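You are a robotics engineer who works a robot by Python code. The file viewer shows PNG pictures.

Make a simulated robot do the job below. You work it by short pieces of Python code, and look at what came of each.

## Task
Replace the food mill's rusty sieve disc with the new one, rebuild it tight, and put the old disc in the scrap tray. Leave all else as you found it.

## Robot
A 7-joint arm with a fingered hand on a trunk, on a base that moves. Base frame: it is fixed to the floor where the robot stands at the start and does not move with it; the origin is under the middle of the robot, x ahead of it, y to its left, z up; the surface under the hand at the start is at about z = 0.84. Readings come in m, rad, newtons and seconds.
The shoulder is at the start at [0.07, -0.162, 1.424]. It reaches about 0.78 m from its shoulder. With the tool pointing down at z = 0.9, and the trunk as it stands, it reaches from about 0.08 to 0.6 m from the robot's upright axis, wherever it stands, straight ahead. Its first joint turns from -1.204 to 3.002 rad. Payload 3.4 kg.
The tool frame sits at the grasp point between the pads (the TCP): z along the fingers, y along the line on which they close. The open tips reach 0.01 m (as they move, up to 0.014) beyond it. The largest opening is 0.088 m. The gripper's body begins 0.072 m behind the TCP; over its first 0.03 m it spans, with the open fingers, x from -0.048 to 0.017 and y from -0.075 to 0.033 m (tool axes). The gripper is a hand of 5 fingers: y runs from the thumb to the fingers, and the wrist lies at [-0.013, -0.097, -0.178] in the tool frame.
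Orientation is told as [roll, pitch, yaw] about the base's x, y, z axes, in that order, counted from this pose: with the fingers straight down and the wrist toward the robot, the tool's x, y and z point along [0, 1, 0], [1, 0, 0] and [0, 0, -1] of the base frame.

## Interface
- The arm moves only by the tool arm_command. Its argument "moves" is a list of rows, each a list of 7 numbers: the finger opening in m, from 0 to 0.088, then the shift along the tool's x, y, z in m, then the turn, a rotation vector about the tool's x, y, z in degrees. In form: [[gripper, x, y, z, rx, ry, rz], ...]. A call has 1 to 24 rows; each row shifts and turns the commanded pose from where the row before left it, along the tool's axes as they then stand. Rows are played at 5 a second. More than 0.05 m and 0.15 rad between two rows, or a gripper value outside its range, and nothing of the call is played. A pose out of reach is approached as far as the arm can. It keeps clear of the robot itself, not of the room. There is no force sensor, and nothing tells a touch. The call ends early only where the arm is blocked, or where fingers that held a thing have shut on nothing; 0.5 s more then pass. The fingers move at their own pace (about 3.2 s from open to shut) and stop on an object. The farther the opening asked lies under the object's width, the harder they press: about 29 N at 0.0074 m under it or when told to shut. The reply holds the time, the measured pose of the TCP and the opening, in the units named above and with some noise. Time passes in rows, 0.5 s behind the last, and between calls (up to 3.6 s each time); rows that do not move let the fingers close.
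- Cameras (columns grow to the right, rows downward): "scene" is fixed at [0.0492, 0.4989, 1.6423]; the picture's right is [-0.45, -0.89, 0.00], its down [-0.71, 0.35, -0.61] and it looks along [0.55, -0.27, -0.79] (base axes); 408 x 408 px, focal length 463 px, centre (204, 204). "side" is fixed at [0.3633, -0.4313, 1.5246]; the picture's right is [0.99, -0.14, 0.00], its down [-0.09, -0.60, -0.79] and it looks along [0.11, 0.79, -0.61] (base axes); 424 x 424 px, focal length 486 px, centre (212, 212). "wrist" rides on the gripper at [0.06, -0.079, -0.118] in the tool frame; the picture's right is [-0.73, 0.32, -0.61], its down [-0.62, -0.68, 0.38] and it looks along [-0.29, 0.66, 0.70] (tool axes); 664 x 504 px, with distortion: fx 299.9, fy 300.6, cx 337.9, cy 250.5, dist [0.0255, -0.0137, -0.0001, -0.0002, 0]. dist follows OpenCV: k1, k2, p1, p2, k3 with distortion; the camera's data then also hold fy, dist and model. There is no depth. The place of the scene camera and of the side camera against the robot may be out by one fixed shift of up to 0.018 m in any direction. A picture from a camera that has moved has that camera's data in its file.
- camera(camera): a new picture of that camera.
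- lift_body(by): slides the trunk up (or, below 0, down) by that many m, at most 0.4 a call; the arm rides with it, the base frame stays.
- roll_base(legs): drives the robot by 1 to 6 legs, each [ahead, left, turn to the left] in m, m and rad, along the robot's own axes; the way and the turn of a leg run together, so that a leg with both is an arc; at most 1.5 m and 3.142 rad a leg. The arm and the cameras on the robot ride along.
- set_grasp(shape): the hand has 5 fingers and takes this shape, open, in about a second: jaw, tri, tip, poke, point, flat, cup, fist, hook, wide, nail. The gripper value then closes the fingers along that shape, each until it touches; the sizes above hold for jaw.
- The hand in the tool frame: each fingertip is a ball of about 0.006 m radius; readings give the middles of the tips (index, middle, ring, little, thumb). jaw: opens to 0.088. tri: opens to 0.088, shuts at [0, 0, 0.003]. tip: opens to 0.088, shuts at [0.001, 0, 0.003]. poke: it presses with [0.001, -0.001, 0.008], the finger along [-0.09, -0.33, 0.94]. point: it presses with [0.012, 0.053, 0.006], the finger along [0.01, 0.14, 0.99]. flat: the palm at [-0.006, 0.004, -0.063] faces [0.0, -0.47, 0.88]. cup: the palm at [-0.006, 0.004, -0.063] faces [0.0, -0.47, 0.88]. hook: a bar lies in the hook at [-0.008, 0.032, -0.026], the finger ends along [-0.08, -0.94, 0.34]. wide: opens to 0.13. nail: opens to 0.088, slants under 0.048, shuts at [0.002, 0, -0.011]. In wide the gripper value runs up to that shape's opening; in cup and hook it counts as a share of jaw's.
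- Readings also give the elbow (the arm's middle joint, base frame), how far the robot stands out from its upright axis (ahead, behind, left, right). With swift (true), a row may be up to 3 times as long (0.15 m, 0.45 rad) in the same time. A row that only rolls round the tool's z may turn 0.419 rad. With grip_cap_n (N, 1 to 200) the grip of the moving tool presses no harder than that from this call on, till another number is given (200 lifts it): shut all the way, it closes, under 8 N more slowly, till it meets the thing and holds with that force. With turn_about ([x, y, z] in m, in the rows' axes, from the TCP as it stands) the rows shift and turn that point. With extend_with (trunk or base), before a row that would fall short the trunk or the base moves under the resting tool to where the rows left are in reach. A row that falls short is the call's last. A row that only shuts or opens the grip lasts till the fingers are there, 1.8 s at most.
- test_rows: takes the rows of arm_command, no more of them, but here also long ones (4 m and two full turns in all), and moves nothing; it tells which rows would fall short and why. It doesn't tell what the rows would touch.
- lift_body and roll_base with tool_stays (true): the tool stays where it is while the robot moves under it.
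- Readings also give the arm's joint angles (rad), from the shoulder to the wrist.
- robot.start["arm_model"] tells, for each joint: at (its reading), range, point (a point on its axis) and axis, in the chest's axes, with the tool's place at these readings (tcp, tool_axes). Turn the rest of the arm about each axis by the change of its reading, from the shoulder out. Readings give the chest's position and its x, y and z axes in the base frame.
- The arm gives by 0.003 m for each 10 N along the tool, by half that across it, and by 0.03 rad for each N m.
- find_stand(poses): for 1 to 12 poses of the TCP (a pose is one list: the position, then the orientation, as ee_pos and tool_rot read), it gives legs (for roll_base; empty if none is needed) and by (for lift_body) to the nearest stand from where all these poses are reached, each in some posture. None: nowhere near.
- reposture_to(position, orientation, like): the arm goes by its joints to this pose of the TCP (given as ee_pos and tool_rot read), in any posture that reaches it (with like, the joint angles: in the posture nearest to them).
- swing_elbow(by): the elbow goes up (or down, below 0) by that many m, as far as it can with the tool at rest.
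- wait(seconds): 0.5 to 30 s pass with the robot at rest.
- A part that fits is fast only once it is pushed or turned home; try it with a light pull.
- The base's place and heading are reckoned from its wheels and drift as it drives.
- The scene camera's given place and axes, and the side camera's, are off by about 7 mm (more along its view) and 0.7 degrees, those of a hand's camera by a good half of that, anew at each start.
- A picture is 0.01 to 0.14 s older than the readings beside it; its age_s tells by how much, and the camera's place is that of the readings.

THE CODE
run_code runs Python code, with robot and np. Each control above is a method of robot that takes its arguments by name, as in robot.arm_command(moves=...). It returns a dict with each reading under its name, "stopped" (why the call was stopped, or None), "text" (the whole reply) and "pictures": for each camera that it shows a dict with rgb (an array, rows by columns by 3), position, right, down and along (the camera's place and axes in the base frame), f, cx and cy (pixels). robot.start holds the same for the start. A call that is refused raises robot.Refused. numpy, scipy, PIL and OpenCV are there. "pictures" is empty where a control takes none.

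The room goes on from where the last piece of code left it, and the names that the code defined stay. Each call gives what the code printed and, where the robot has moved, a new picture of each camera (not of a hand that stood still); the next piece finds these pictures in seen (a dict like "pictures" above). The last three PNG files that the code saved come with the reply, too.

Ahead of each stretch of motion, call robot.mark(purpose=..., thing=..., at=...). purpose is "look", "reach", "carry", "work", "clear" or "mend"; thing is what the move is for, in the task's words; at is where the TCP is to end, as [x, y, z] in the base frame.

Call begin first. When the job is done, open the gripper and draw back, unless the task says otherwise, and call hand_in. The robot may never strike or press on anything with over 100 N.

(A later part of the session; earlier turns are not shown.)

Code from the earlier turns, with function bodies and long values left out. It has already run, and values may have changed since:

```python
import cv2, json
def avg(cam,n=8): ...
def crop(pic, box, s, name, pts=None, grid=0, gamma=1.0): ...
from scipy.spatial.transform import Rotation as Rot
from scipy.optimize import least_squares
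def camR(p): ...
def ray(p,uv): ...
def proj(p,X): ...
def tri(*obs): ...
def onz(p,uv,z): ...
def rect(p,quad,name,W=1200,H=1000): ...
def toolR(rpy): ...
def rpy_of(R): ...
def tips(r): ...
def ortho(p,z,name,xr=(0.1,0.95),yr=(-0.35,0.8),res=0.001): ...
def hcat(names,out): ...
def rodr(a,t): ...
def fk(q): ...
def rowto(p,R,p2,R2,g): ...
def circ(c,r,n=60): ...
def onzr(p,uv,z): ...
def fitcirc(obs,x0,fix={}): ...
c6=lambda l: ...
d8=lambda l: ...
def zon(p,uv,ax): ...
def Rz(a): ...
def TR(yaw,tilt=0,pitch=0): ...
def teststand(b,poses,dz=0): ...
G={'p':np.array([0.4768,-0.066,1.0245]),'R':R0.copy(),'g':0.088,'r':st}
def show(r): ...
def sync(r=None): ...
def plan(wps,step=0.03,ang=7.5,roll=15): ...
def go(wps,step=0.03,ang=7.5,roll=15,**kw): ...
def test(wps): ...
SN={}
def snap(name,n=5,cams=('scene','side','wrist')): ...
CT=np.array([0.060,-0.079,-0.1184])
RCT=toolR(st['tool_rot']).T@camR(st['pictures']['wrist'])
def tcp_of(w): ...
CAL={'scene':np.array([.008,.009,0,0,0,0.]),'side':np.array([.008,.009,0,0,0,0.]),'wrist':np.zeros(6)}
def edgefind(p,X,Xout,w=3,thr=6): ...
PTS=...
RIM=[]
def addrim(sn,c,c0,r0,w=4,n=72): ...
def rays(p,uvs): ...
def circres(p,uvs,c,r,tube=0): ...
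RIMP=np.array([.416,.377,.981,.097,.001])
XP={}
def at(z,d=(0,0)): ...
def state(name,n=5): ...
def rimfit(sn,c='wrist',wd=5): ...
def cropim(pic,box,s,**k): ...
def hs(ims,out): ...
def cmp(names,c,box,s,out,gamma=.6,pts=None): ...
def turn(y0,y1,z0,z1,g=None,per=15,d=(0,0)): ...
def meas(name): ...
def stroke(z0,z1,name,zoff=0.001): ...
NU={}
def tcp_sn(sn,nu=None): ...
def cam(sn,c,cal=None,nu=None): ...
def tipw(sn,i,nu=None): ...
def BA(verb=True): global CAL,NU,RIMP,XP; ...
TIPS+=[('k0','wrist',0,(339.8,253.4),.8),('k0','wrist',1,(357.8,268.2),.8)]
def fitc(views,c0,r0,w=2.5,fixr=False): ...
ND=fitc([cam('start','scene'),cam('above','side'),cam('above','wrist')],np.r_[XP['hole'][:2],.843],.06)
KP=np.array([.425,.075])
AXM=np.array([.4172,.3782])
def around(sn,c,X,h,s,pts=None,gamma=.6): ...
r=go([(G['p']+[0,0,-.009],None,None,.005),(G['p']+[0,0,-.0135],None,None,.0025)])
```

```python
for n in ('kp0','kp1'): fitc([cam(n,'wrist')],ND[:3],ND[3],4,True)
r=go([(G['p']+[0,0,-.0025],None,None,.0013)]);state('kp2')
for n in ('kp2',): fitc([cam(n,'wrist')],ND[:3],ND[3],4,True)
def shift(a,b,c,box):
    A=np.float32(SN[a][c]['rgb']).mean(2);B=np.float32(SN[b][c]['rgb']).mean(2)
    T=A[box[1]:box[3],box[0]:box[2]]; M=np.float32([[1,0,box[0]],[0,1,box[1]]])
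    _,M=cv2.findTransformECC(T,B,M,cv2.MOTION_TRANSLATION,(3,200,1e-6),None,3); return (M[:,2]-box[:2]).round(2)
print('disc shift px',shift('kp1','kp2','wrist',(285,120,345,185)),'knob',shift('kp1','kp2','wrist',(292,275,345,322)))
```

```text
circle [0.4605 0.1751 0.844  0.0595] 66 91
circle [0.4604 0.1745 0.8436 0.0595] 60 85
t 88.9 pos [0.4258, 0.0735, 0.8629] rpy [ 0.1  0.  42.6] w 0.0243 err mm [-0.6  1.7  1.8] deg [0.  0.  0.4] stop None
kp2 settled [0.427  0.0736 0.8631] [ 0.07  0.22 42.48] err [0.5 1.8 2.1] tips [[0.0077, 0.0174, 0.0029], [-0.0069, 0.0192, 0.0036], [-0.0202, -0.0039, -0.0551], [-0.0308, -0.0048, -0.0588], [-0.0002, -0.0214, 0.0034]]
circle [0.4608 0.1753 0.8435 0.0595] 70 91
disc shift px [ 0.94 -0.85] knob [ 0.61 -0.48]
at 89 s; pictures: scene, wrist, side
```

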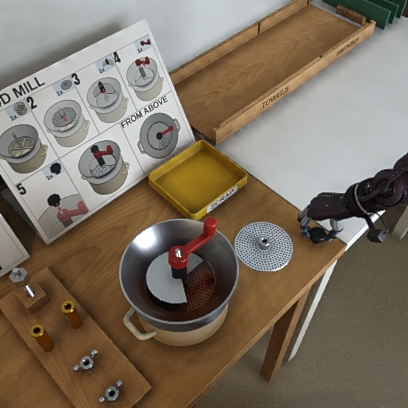

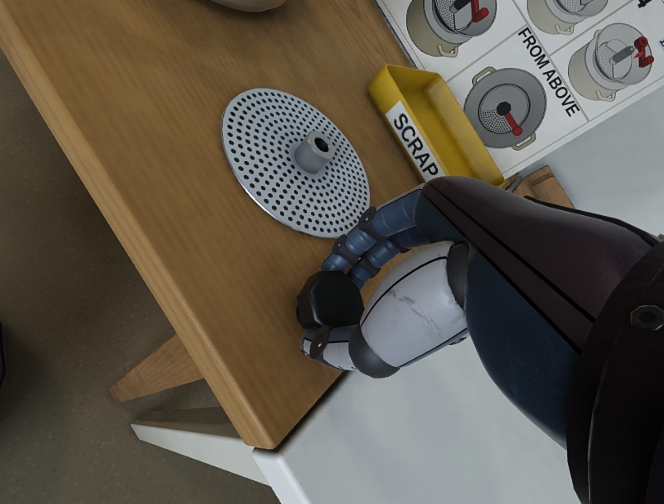

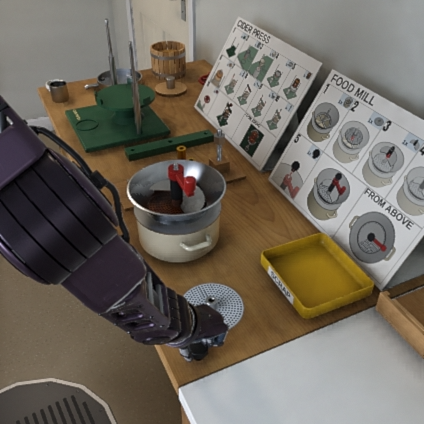

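```python
w=cam('kup','wrist'); u7=lambda x,y:(200+x/7,250+y/7)
print('post top',tri((w,u7(557,538)),(cam('kp0','side'),(175.5,163.5)),(cam('kp0','scene'),(177.6,250.4))), zon(w,u7(557,538),AXM))
hub=[u7(*q) for q in [(322,560),(345,468),(470,397),(590,447),(642,570),(590,690),(480,738),(370,685)]]
s=least_squares(lambda x:circres(w,hub,at(x[0],x[2:4]),x[1]).tolist()+list(x[2:4]/.001),[1.02,.015,0,0],x_scale=.001);print('crank hub top',s.x)
print('handle top',tri((cam('kp0','side'),(189.7,179.2)),(cam('kp0','scene'),(210.4,222))), 'orig',tri((cam('start','scene'),(209.8,220.5)),(cam('start','side'),(189.8,177))))
print('post r',[np.linalg.norm(onzr(w,u7(*a),z)-onzr(w,u7(*b),z)) for a,b,z in [((548,500),(566,576),1.031),((480,507),(497,613),1.02),((480,497),(497,618),1.02)]])
robot.mark(purpose='clear',thing="food mill's knob",at=[*KP,.91])
r=go([(G['p']+[0,0,.001],None,.028),(None,None,.034),(None,None,.05)]);state('kp3')
cmp(['kp2','kp3'],'wrist',(260,240,390,380),6,'a.png',.55)
```

```text
post top (array([0.4173, 0.3788, 1.0307]), [0.0005, 0.0005, 0.0004]) 1.0319
crank hub top [1.01837108e+00 1.62963003e-02 4.34559300e-05 5.49626584e-05]
handle top (array([0.4383, 0.3108, 1.0374]), [0.0004, 0.0004]) orig (array([0.4387, 0.3117, 1.0416]), [0.0005, 0.0005])
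post r [np.float64(0.007063495858105444), np.float64(0.010033260988731283), np.float64(0.011429560340488329)]
t 90.4 pos [0.4256, 0.0741, 0.8622] rpy [ 0.1  0.1 42.5] w 0.0506 err mm [-0.8  2.3  0.1] deg [0.  0.1 0.3] stop None
kp3 settled [0.4249 0.074  0.8622] [ 0.08  0.16 42.52] err [-1.5  2.1  0.1] tips [[0.0089, 0.0314, 0.003], [-0.0069, 0.031, 0.0031], [-0.0209, -0.0053, -0.0483], [-0.0314, -0.0069, -0.0529], [-0.0009, -0.032, 0.0034]]
at 90 s; pictures: scene, wrist, side, a.png
```

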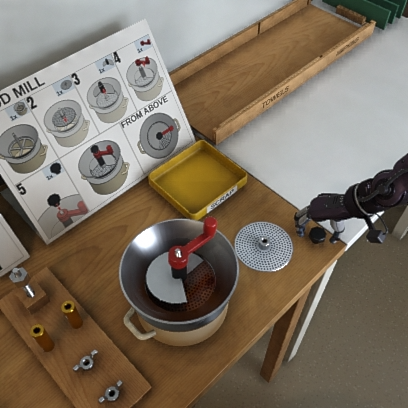

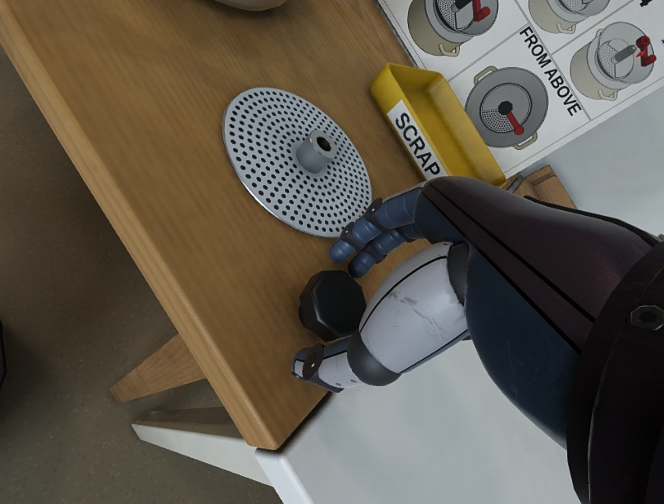

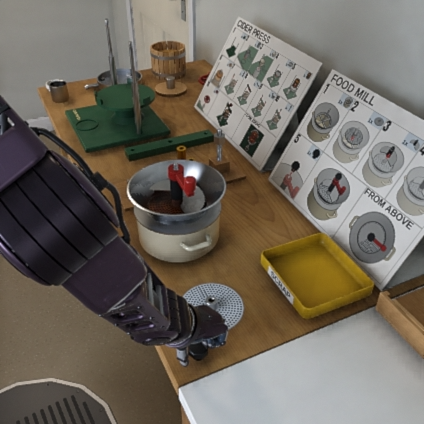

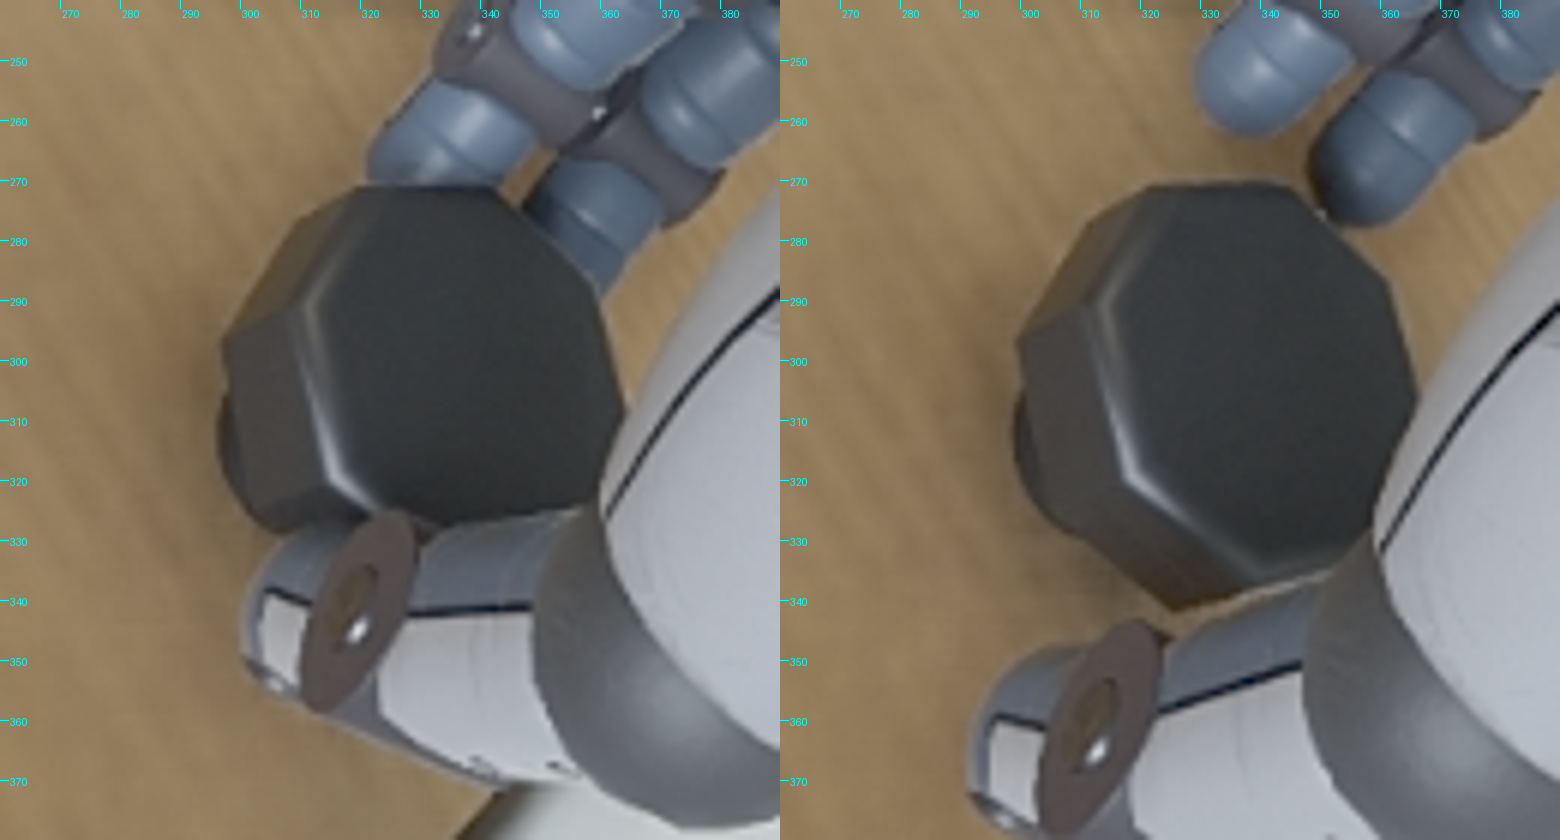

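```python
KP=np.array([.4258,.0738]); G['p']=np.array([.4258,.0738,.8622]); G['R']=TR(42.45)
r=go([((*KP,.91),None,None,.024)])
robot.mark(purpose='reach',thing="food mill's crank",at=at(1.013).tolist())
r=go([((.424,.11,.99),TR(35)),((.42,.22,1.065),TR(25)),((.418,.35,1.068),TR(18)),(at(1.045),TR(18),None,.015)],step=.035);state('c0')
rimfit('c0');print(r['joint angles'])
cmp(['c0'],'wrist',(230,230,400,400),6,'a.png',.55,pts=np.vstack([circ(at(1.019),.016,16),at(1.031)]))
```

```text
t 91.3 pos [0.4254, 0.0764, 0.9098] rpy [-0.1  0.1 42.5] w 0.0509 err mm [-0.4  2.6 -0.2] deg [-0.1  0.   0. ] stop None
t 94.9 pos [0.4181, 0.3813, 1.0443] rpy [-0.1  0.5 17.8] w 0.0509 err mm [ 0.9  3.1 -0.7] deg [-0.2  0.4 -0.2] stop None
c0 settled [0.418  0.3801 1.0459] [-0.19  0.51 17.82] err [0.8 1.9 0.9] tips [[0.0065, 0.0317, 0.0032], [-0.0069, 0.031, 0.0031], [-0.0207, -0.0066, -0.0475], [-0.0314, -0.0069, -0.0529], [-0.0009, -0.032, 0.0034]]
rim in c0 wrist [0.4162 0.3785 0.9798] inl 60 88
[1.337, 0.447, -2.033, 1.892, 0.492, -1.292, 1.941]
at 95 s; pictures: scene, wrist, side, a.png
```

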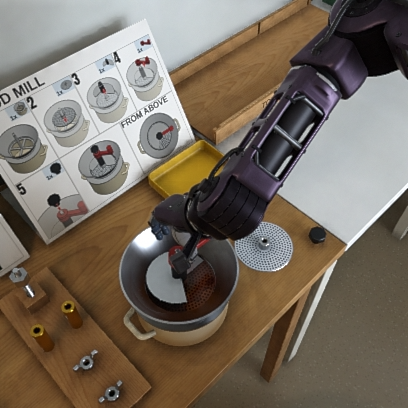

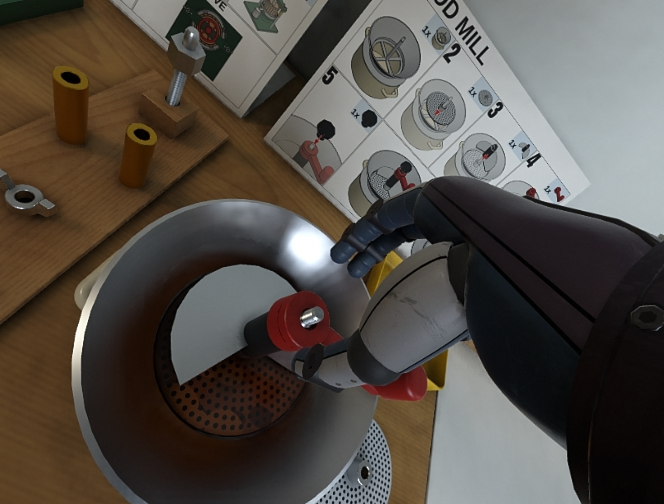

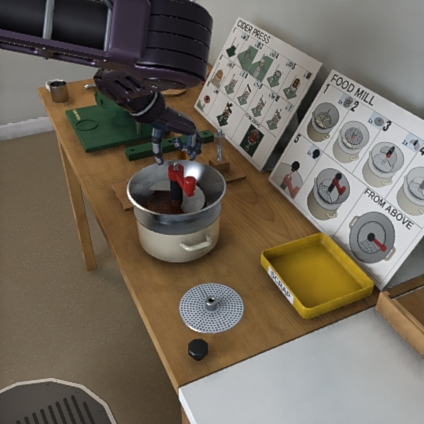

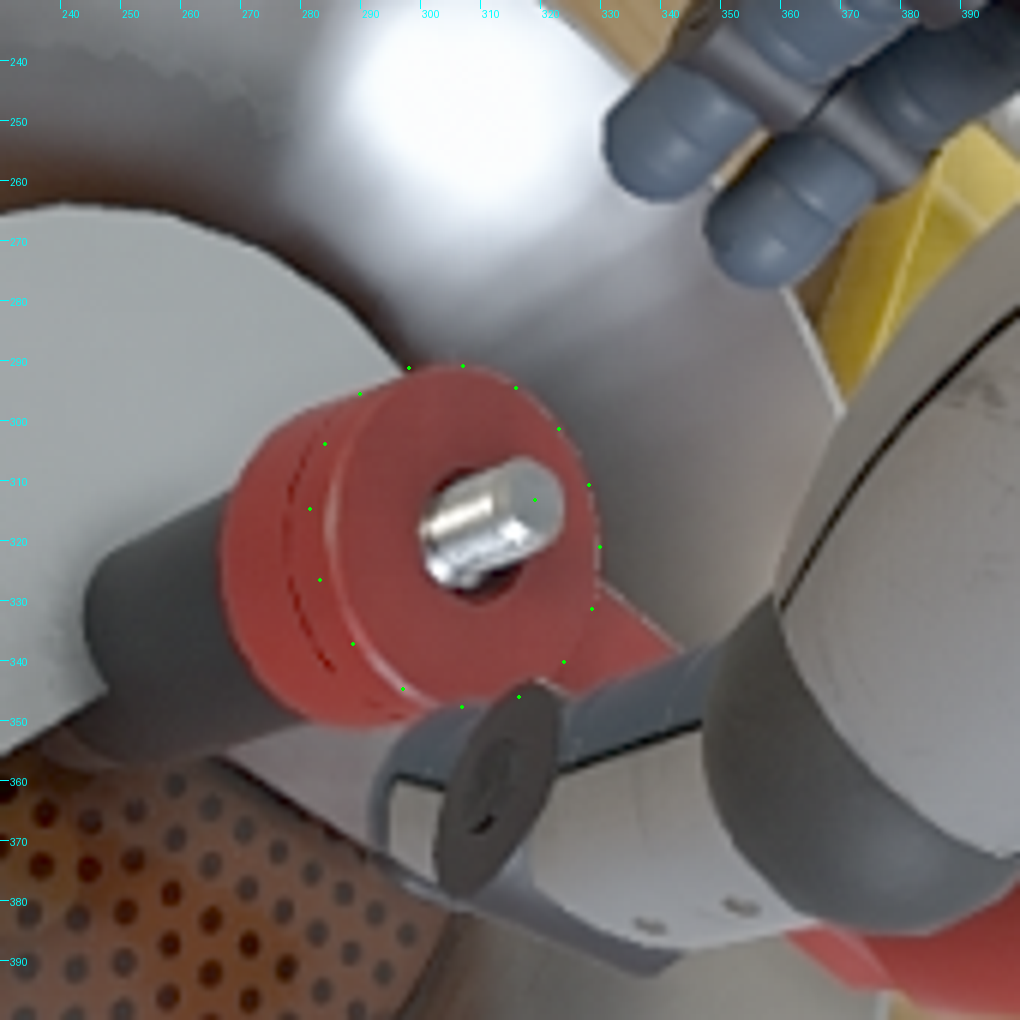

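```python
G['p']=np.array([.4185,.3803,1.045]); G['R']=Rot.from_rotvec(np.radians([-.2,.3,-.1])).as_matrix()@G['R']
r=go([(at(1.0125),TR(18,3.4),.046,.011),(None,None,.02)]);state('c1');rimfit('c1')
robot.mark(purpose='work',thing="food mill's crank (draw off the post)",at=at(1.06).tolist())
r=go([(at(1.014),TR(18,0)),(at(1.022),None,None,.004)],ang=2);state('c2');rimfit('c2')
cmp(['c1','c2'],'wrist',(230,230,400,400),5,'a.png',.55)
cmp(['c0','c1','c2'],'side',(150,140,205,215),10,'b.png',.55)
```

```text
t 97.0 pos [0.416, 0.376, 1.011] rpy [ 3.1 -0.1 17.9] w 0.0226 err mm [-1.2 -2.2 -1.5] deg [-0.3 -0.1 -0.1] stop None
c1 settled [0.4164 0.3755 1.0134] [ 3.    0.17 17.85] err [-0.8 -2.7  0.9] tips [[0.008, 0.0189, 0.0029], [-0.0074, 0.0148, 0.0023], [-0.021, -0.0062, -0.05], [-0.0298, -0.0072, -0.0553], [0.0003, -0.0159, 0.0011]]
rim in c1 wrist [0.4169 0.3784 0.9796] inl 57 85
t 98.5 pos [0.4172, 0.3763, 1.0204] rpy [ 0.  -0.1 17.8] w 0.0205 err mm [ 0.  -1.9 -1.6] deg [ 0.  -0.1 -0.2] stop None
c2 settled [0.417  0.3765 1.0204] [ 0.1   0.23 17.78] err [-0.2 -1.7 -1.6] tips [[0.008, 0.0177, 0.0033], [-0.0085, 0.0149, 0.0028], [-0.0215, -0.0036, -0.056], [-0.0314, -0.0048, -0.0589], [0.0006, -0.0174, 0.0022]]
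rim in c2 wrist [0.4169 0.379  0.9782] inl 62 88
at 98 s; pictures: scene, wrist, side, a.png, b.png
```

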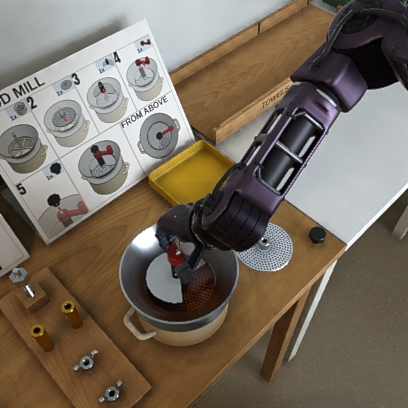

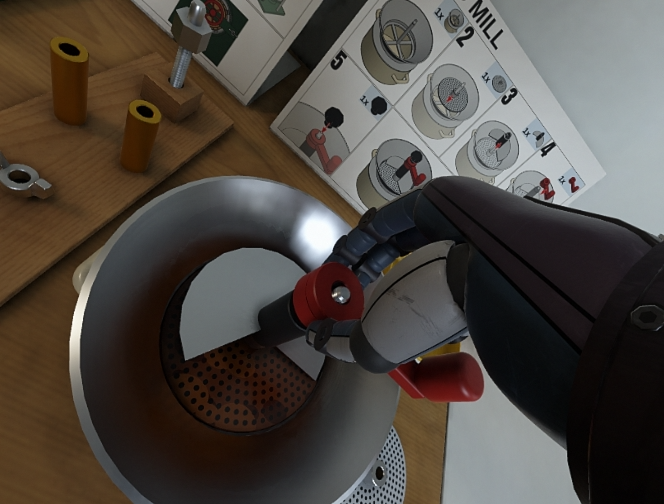

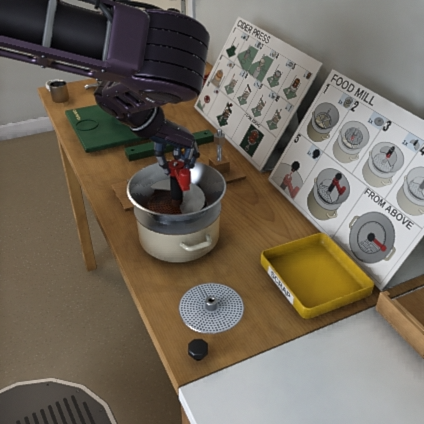

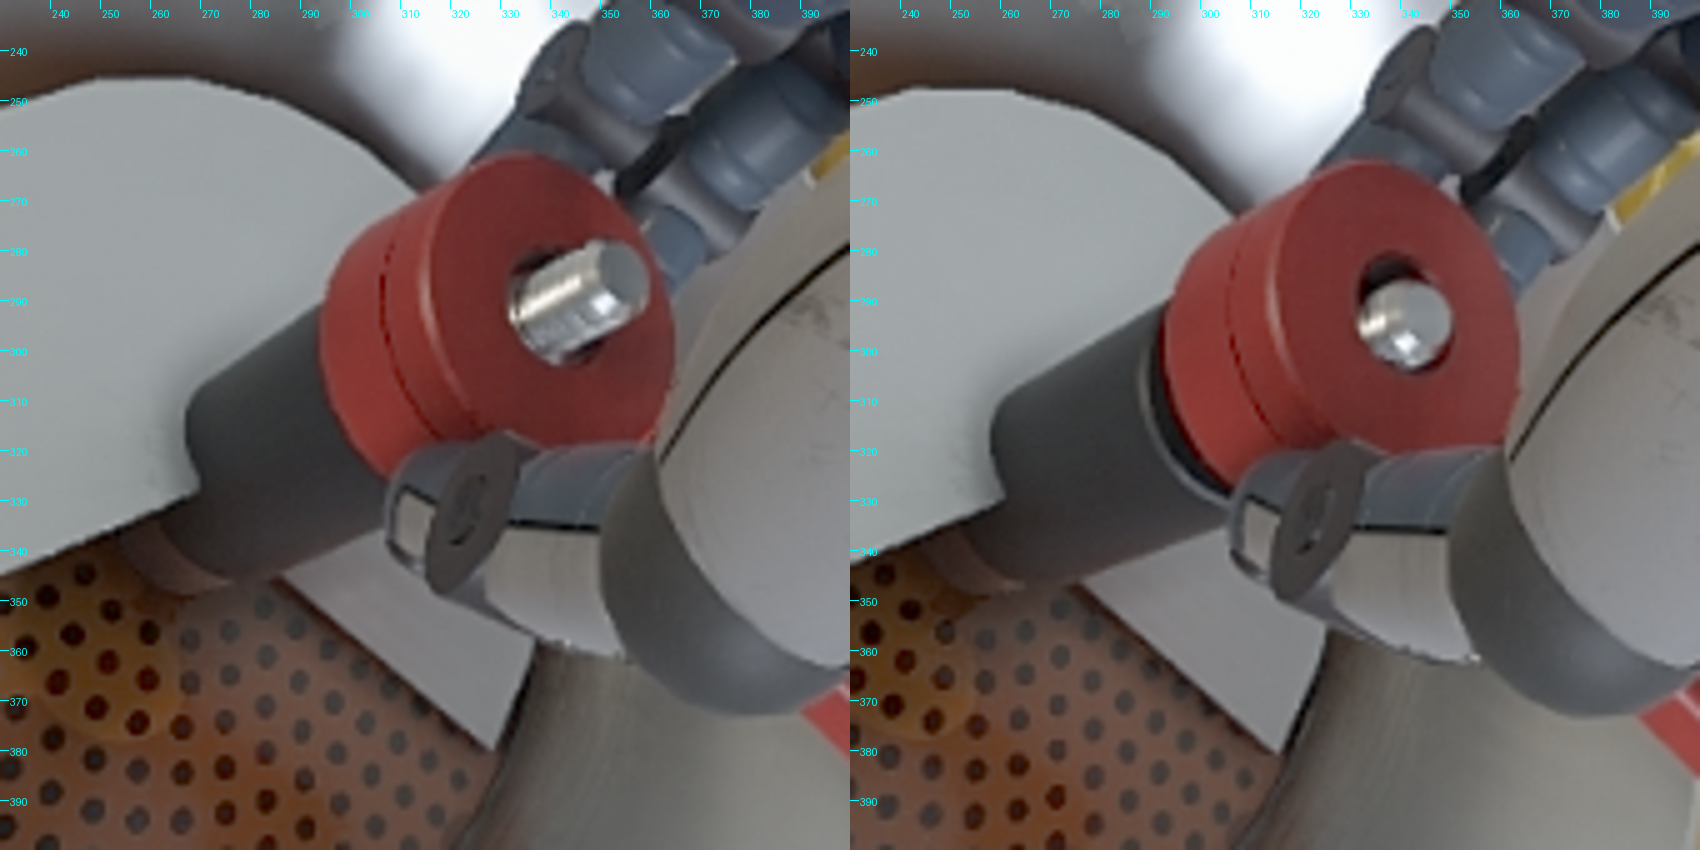

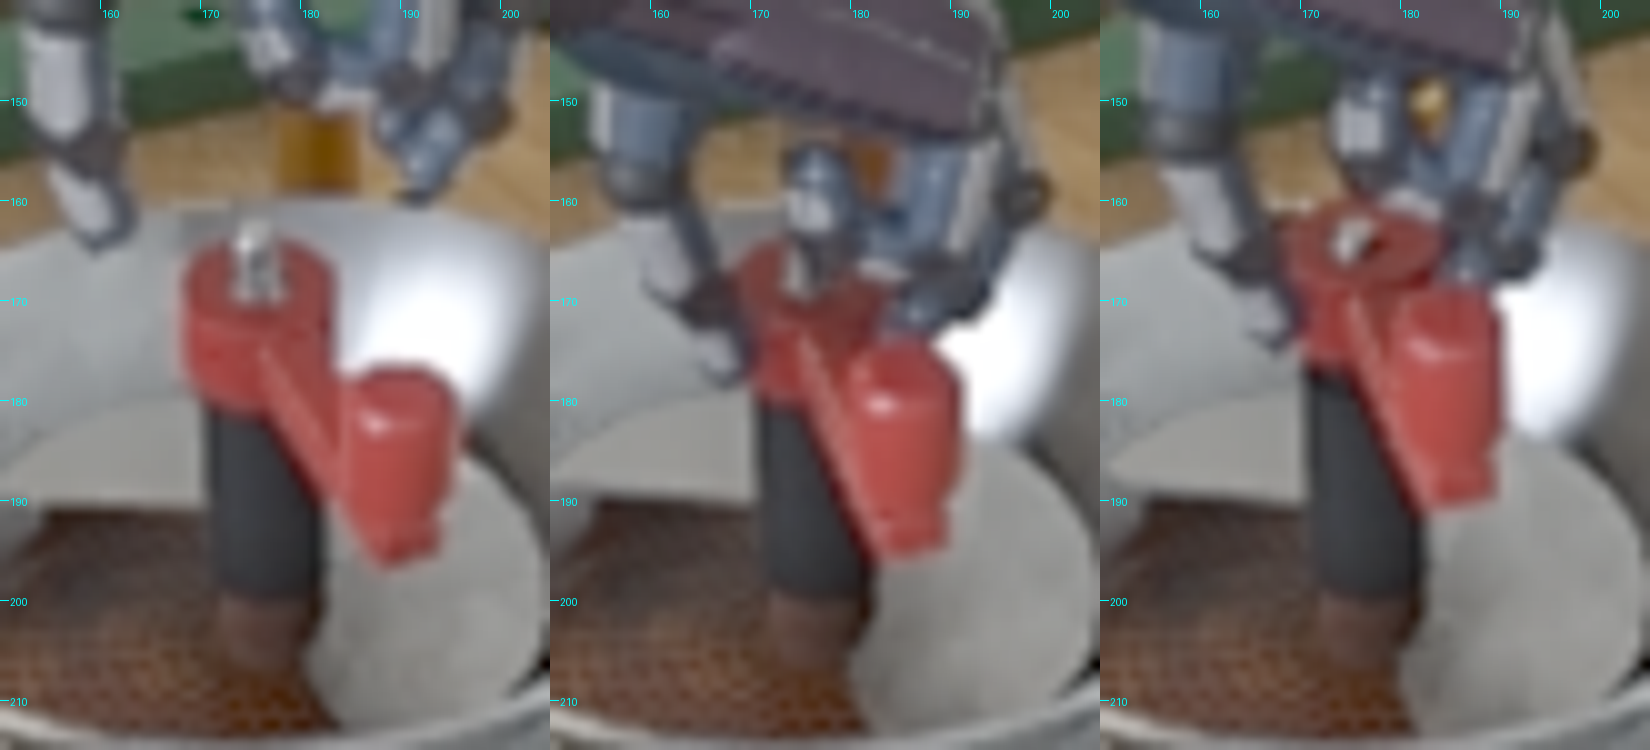

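```python
r=go([(at(1.046,(0,.0005)),None,.017,.006),(at(1.07),None,None,.024)]);state('c3');rimfit('c3')
cmp(['c3'],'wrist',(210,240,400,400),7,'a.png',.45)
cmp(['c3'],'side',(140,115,215,215),10,'b.png',.5)
```

```text
t 100.4 pos [0.4158, 0.3773, 1.0691] rpy [ 0.1 -0.1 17.9] w 0.021 err mm [-1.4 -0.9 -0.9] deg [ 0.1 -0.  -0.1] stop None
c3 settled [0.415  0.3771 1.0704] [ 0.15  0.07 17.9 ] err [-2.2 -1.1  0.4] tips [[0.0071, 0.0181, 0.0034], [-0.0067, 0.0147, 0.0037], [-0.0215, -0.0036, -0.056], [-0.0313, -0.0041, -0.0601], [0.0006, -0.0174, 0.0022]]
rim in c3 wrist [0.4163 0.3788 0.9789] inl 60 99
at 100 s; pictures: scene, wrist, side, a.png, b.png
```

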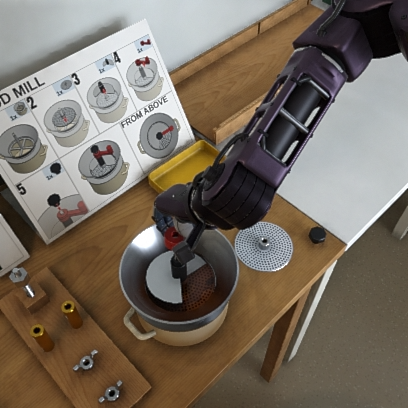

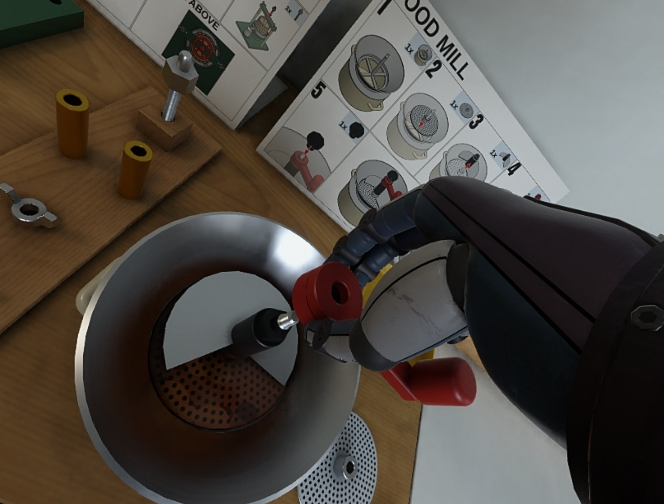

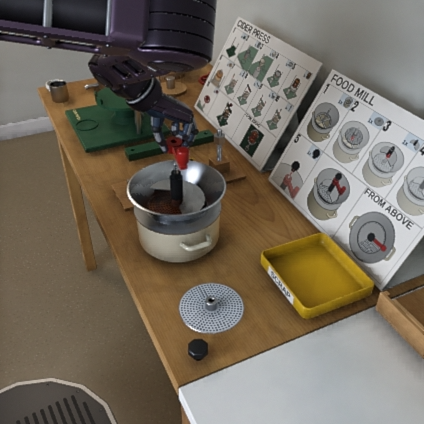

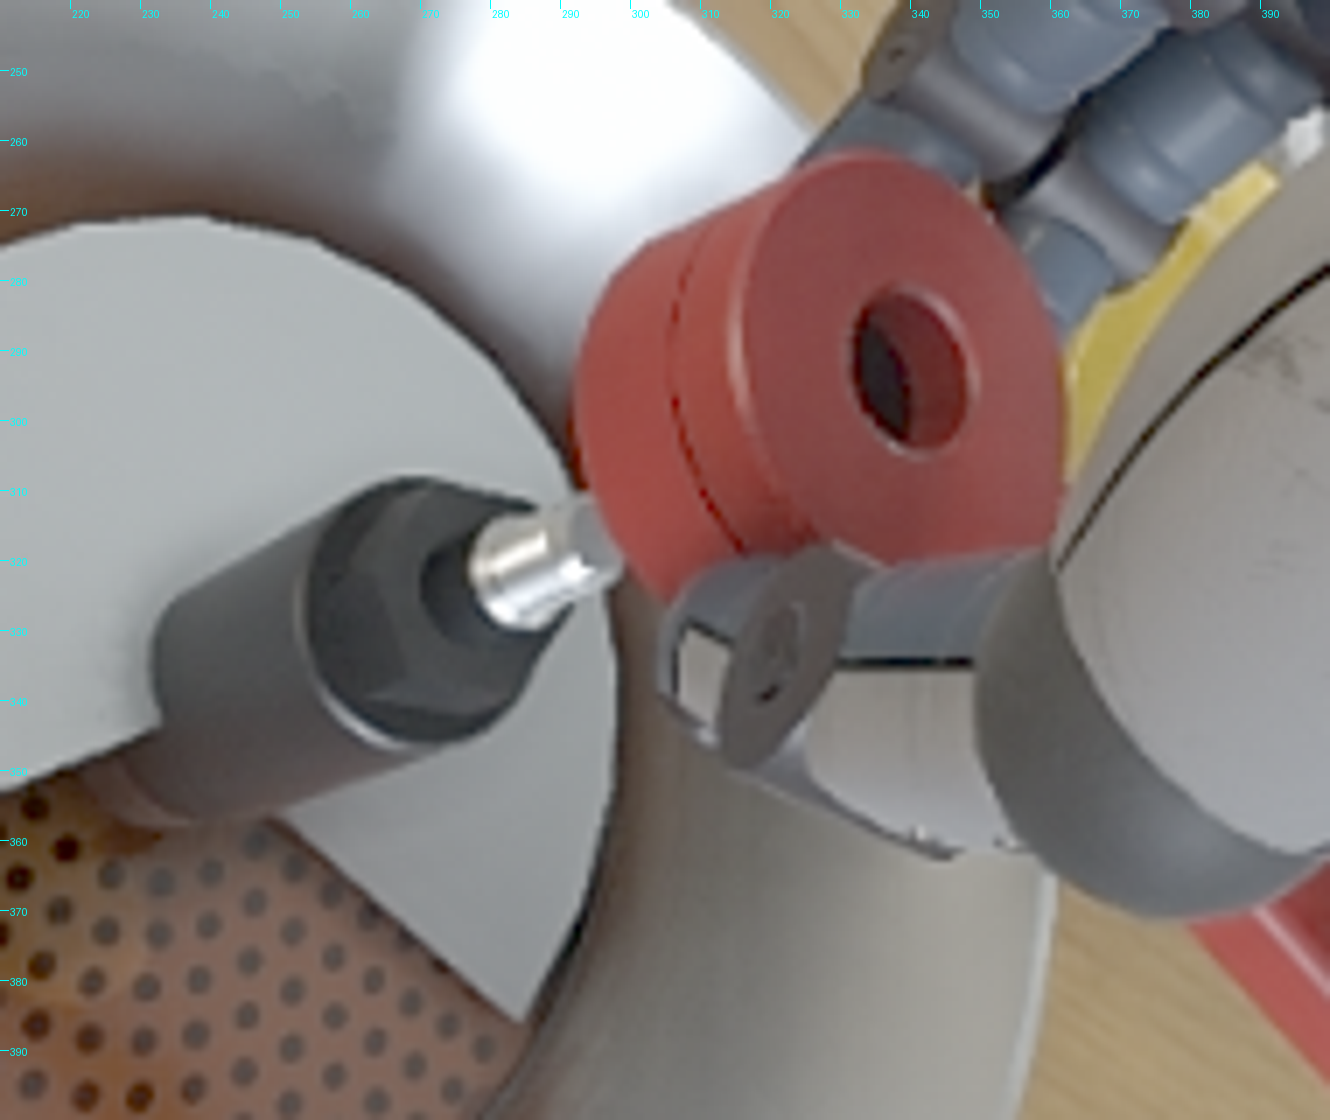

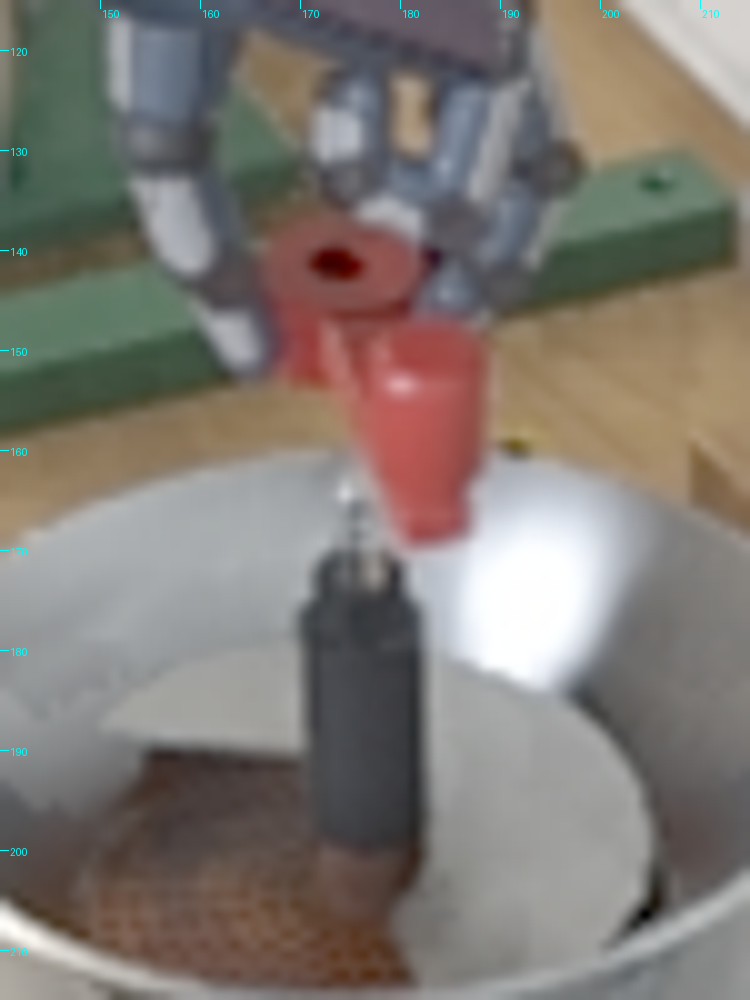

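```python
w=cam('c3','wrist');sd_=cam('c3','side')
h,e=tri((w,(340.4,293)),(sd_,(173.5,141.2)));t,R=tcp_sn('c3');print('hub top',h,e,'tool',R.T@(h-t))
crop(w,(370,340,490,420),8,'a.png',grid=10,gamma=.6)
ht,e=tri((w,(464,381)),(sd_,(182.8,150.2)));print('handle',ht,e,ht-h,np.degrees(np.arctan2(ht[1]-h[1],ht[0]-h[0])))
u7=lambda x,y:(210+x/7,240+y/7)
for q in [(355,505),(318,600),(358,712),(470,738)]:
    X=onzr(w,u7(*q),1.001)-at(1.001,(-.0009,.0006)); print('hex',np.linalg.norm(X).round(4),np.degrees(np.arctan2(X[1],X[0])).round(1))
for z in (.936,.94): X=onzr(w,u7(522,1022),z)-at(z); print('low tip',np.linalg.norm(X),np.degrees(np.arctan2(X[1],X[0])))
X,e=tri((w,(167.5,368.5)),(sd_,(149.8,187.3)));print('high tip',X,e,np.linalg.norm(X[:2]-AXM),np.degrees(np.arctan2(X[1]-AXM[1],X[0]-AXM[0])))
CP=np.array([.53,.015])
test([((.45,.24,1.06),None),((.52,.05,.96),TR(18,5)),((*CP,.87),TR(18,9)),((*CP,.85),TR(18,9))])
```

```text
hub top [0.4155 0.3802 1.0779] [0.0001, 0.0001] tool [ 0.00277212  0.00142796 -0.00745311]
handle [0.4275 0.3108 1.0978] [0.0001, 0.0001] [ 0.012  -0.0694  0.0199] -80.18994857223252
hex 0.0124 88.3
hex 0.0115 135.9
hex 0.012 -169.7
hex 0.0123 -113.6
low tip 0.05500332336404541 -80.50432609752423
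low tip 0.053412933845876635 -82.05669574420028
high tip [0.364  0.3989 0.966 ] [0.0001, 0.0001] 0.05708528707118851 158.73910070077886
every row is in reach
at 100 s; pictures: scene, wrist, side, a.png
```

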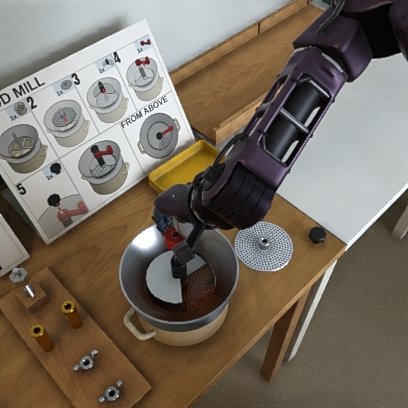

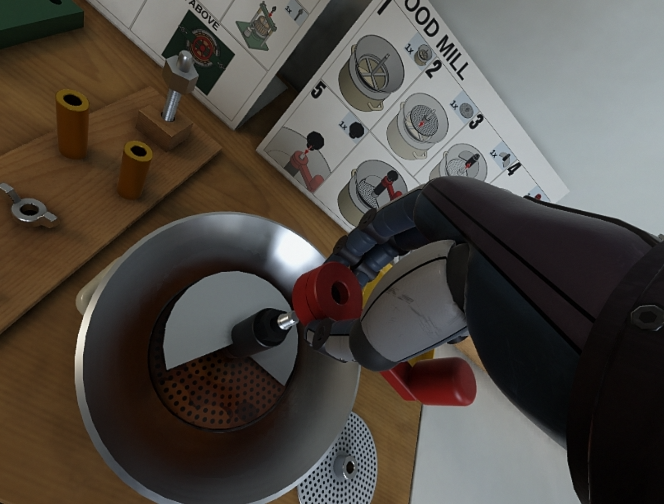

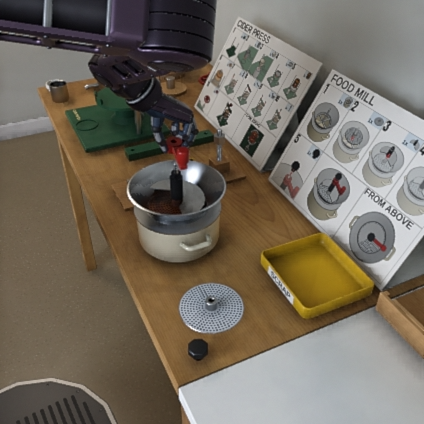

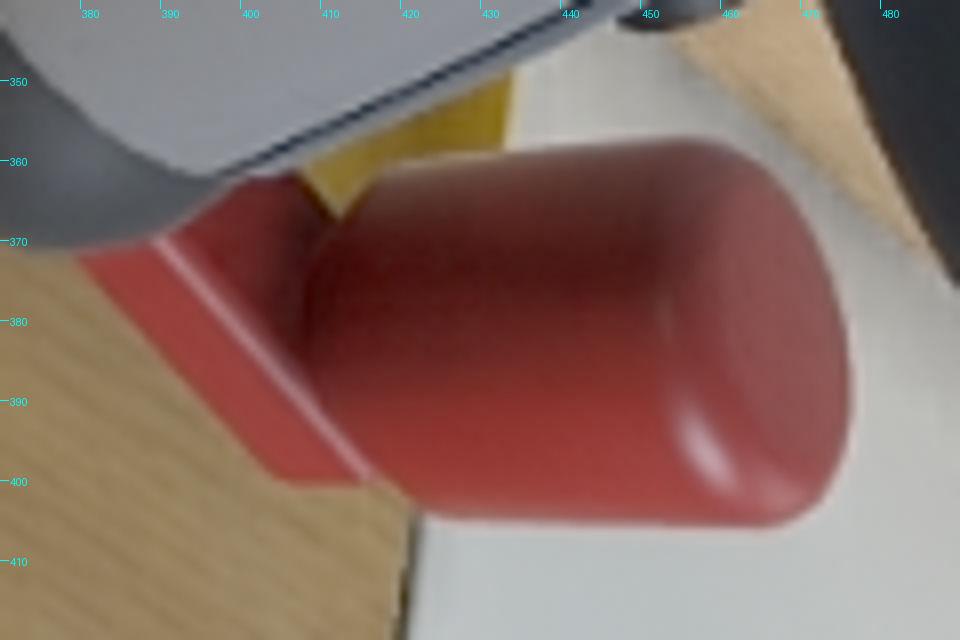

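```python
def lean(R,dirdeg,a):
    d=np.radians(dirdeg); return Rot.from_rotvec(np.radians(a)*np.array([-np.sin(d),np.cos(d),0])).as_matrix()@R
RC=lean(TR(18),-80.2,7.5); print(RC.round(2))
G['p']=G['p']+[-.001,-.001,0]
robot.mark(purpose='carry',thing="food mill's crank",at=[*CP,.853])
r=go([((.45,.24,1.06),None),((.515,.05,.96),lean(TR(18),-80.2,5)),((*CP,.89),RC),((*CP,.863),None,None,.014)],step=.035);state('c4')
G['p']=meas('c4')
r=go([((*G['p'][:2],.855),None,None,.004),((*G['p'][:2],.8505),None,None,.0023)]);state('c5')
cmp(['c4','c5'],'wrist',(270,240,500,420),4,'a.png',.55)
hs([around('c5',c,[.535,-.015,.855],40,9) for c in ('side','scene')],'b.png')
```

```text
[[-0.31  0.95 -0.02]
 [ 0.94  0.31  0.13]
 [ 0.13  0.02 -0.99]]
t 105.0 pos [0.5292, 0.0136, 0.8611] rpy [ 7.  -1.3 18. ] w 0.021 err mm [-0.8 -1.4 -1.9] deg [-0.3 -0.4  0.1] stop None
c4 settled [0.5293 0.013  0.8619] [ 7.15 -1.01 17.95] err [-0.7 -2.  -1.1] tips [[0.0079, 0.018, 0.0031], [-0.0067, 0.0147, 0.0037], [-0.0215, -0.0036, -0.056], [-0.0313, -0.0041, -0.0601], [0.0006, -0.0174, 0.0022]]
t 106.1 pos [0.5295, 0.0144, 0.8509] rpy [ 7.3 -1.1 18. ] w 0.0211 err mm [0.3 1.1 0.4] deg [-0.1 -0.1  0.1] stop None
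c5 settled [0.5293 0.0139 0.8511] [ 7.25 -0.89 18.05] err [0.1 0.6 0.6] tips [[0.0066, 0.0185, 0.0028], [-0.0068, 0.0147, 0.0017], [-0.0215, -0.0036, -0.056], [-0.0313, -0.0041, -0.0601], [0.0006, -0.0178, 0.0029]]
at 106 s; pictures: scene, wrist, side, a.png, b.png
```

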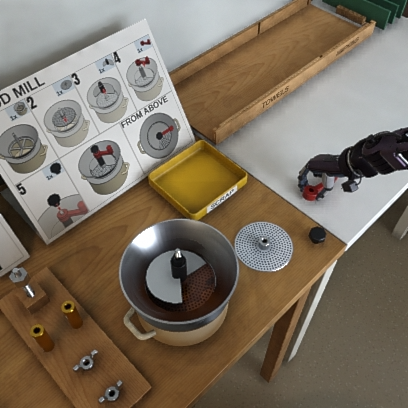

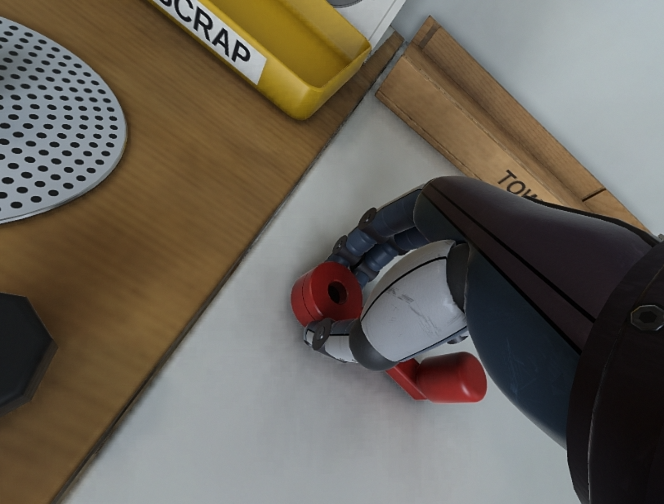

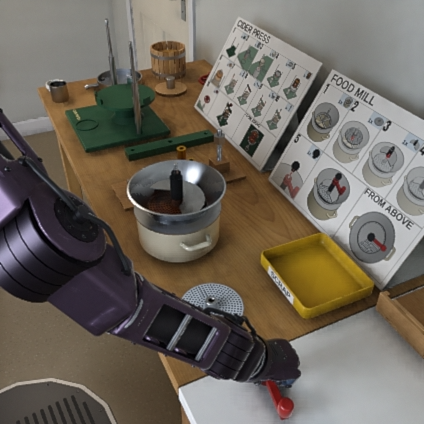

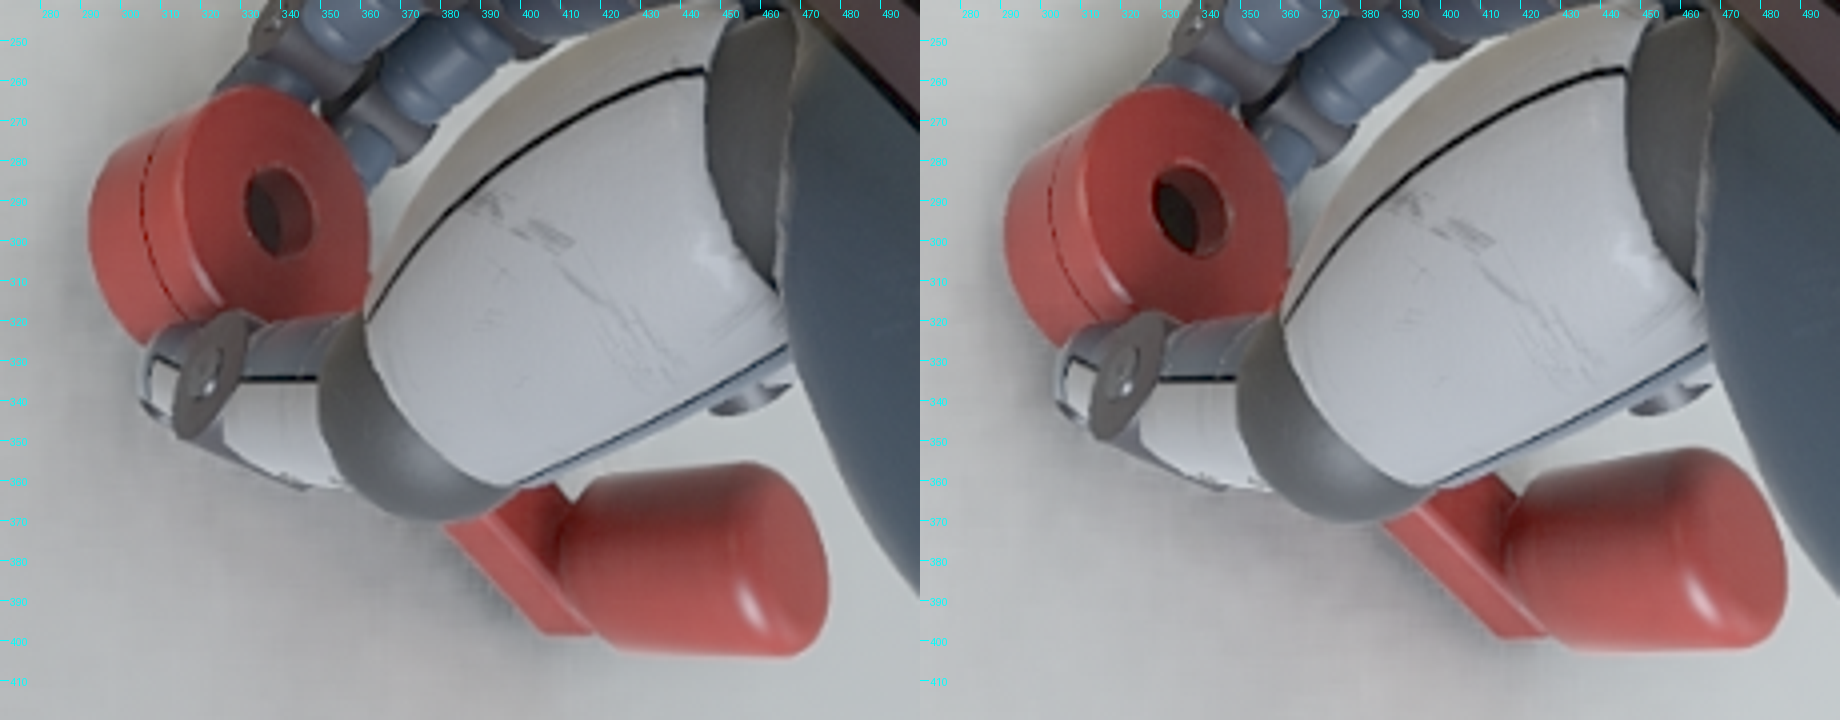

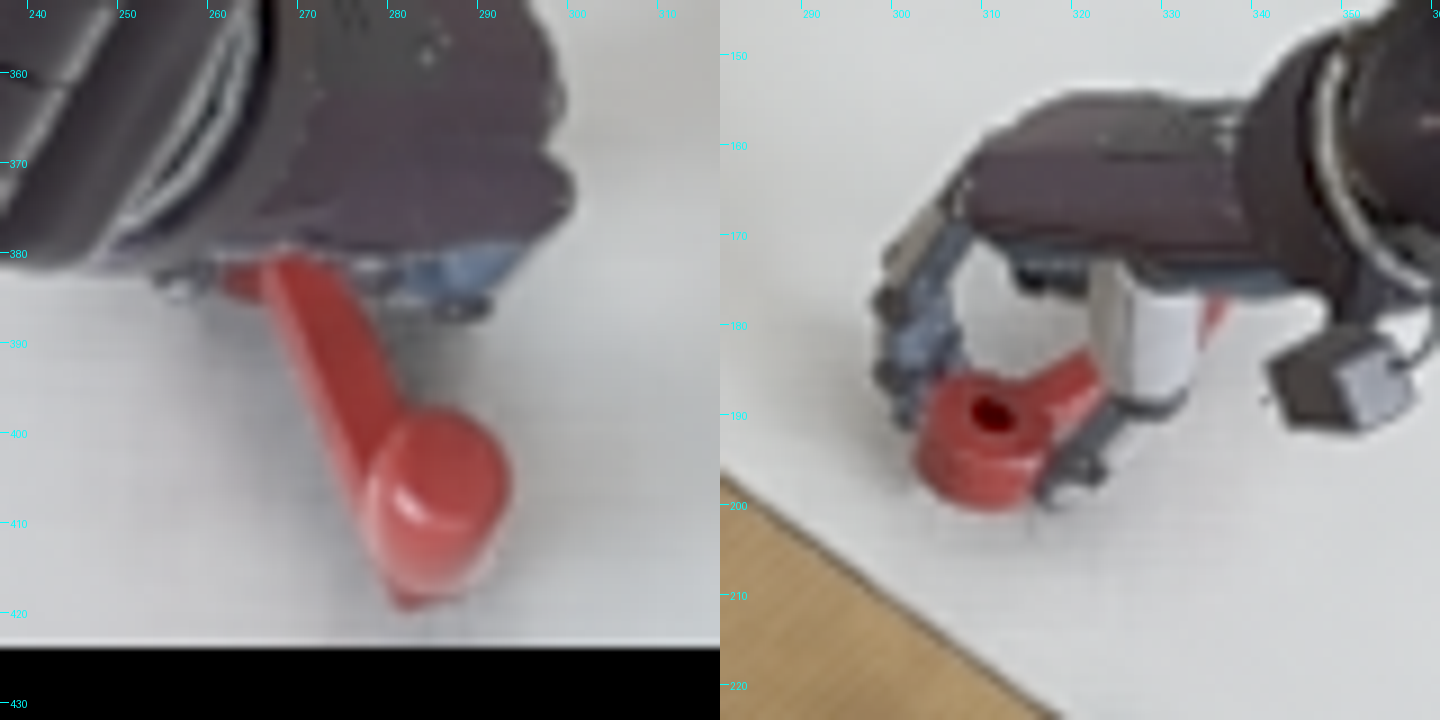

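```python
robot.mark(purpose='clear',thing="food mill's crank",at=[*CP,.90])
r=go([(None,None,.026),(None,None,.046)]);state('c6')
CPOSE=(G['p'].copy(),G['R'].copy())
r=go([((*G['p'][:2],.90),None,None,.025)])
robot.mark(purpose='reach',thing="food mill's blade",at=at(.994).tolist())
r=go([((.50,.08,.99),TR(18)),((.44,.24,1.055),TR(18)),((.42,.35,1.058),TR(18)),(at(1.035),TR(18),None,.018)],step=.035);state('b0')
def tcp_rim(sn):
    x=rimfit(sn); t=tcp_sn(sn)[0]+RIMP[:3]-x; print('tcp by rim',t.round(4),'vs cmd',((t-G['p'])*1000).round(1)); return t
tcp_rim('b0');print(r['joint angles'])
cmp(['c5','c6'],'wrist',(270,240,500,420),4,'a.png',.55)
cmp(['b0'],'wrist',(230,260,350,370),10,'b.png',.4)
```

```text
t 107.7 pos [0.5298, 0.0143, 0.8511] rpy [ 7.3 -1.3 18. ] w 0.0456 err mm [0.6 1.  0.6] deg [-0.1 -0.2  0.1] stop None
c6 settled [0.5296 0.0138 0.8513] [ 7.24 -0.92 17.99] err [0.4 0.5 0.8] tips [[0.0079, 0.0285, 0.0034], [-0.007, 0.0277, 0.0028], [-0.021, -0.006, -0.0473], [-0.0309, -0.0069, -0.0535], [0.0, -0.03, 0.0032]]
t 108.7 pos [0.5307, 0.0128, 0.9011] rpy [ 7.2 -1.3 18. ] w 0.0459 err mm [ 1.5 -0.5  1.1] deg [-0.2 -0.3  0.1] stop None
t 113.4 pos [0.4153, 0.3796, 1.0346] rpy [ 0.2 -0.3 17.8] w 0.0459 err mm [-1.9  1.4 -0.4] deg [ 0.3 -0.3 -0.2] stop None
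b0 settled [0.4179 0.3796 1.0352] [ 0.13 -0.2  17.79] err [0.7 1.4 0.2] tips [[0.0079, 0.0285, 0.0034], [-0.007, 0.0277, 0.0028], [-0.021, -0.006, -0.0473], [-0.0313, -0.0069, -0.0519], [0.0, -0.03, 0.0032]]
rim in b0 wrist [0.4178 0.3787 0.9777] inl 58 88
tcp by rim [0.4174 0.3791 1.0364] vs cmd [0.2 0.9 1.4]
[1.269, 0.461, -1.984, 1.881, 0.436, -1.312, 1.911]
at 113 s; pictures: scene, wrist, side, a.png, b.png
```

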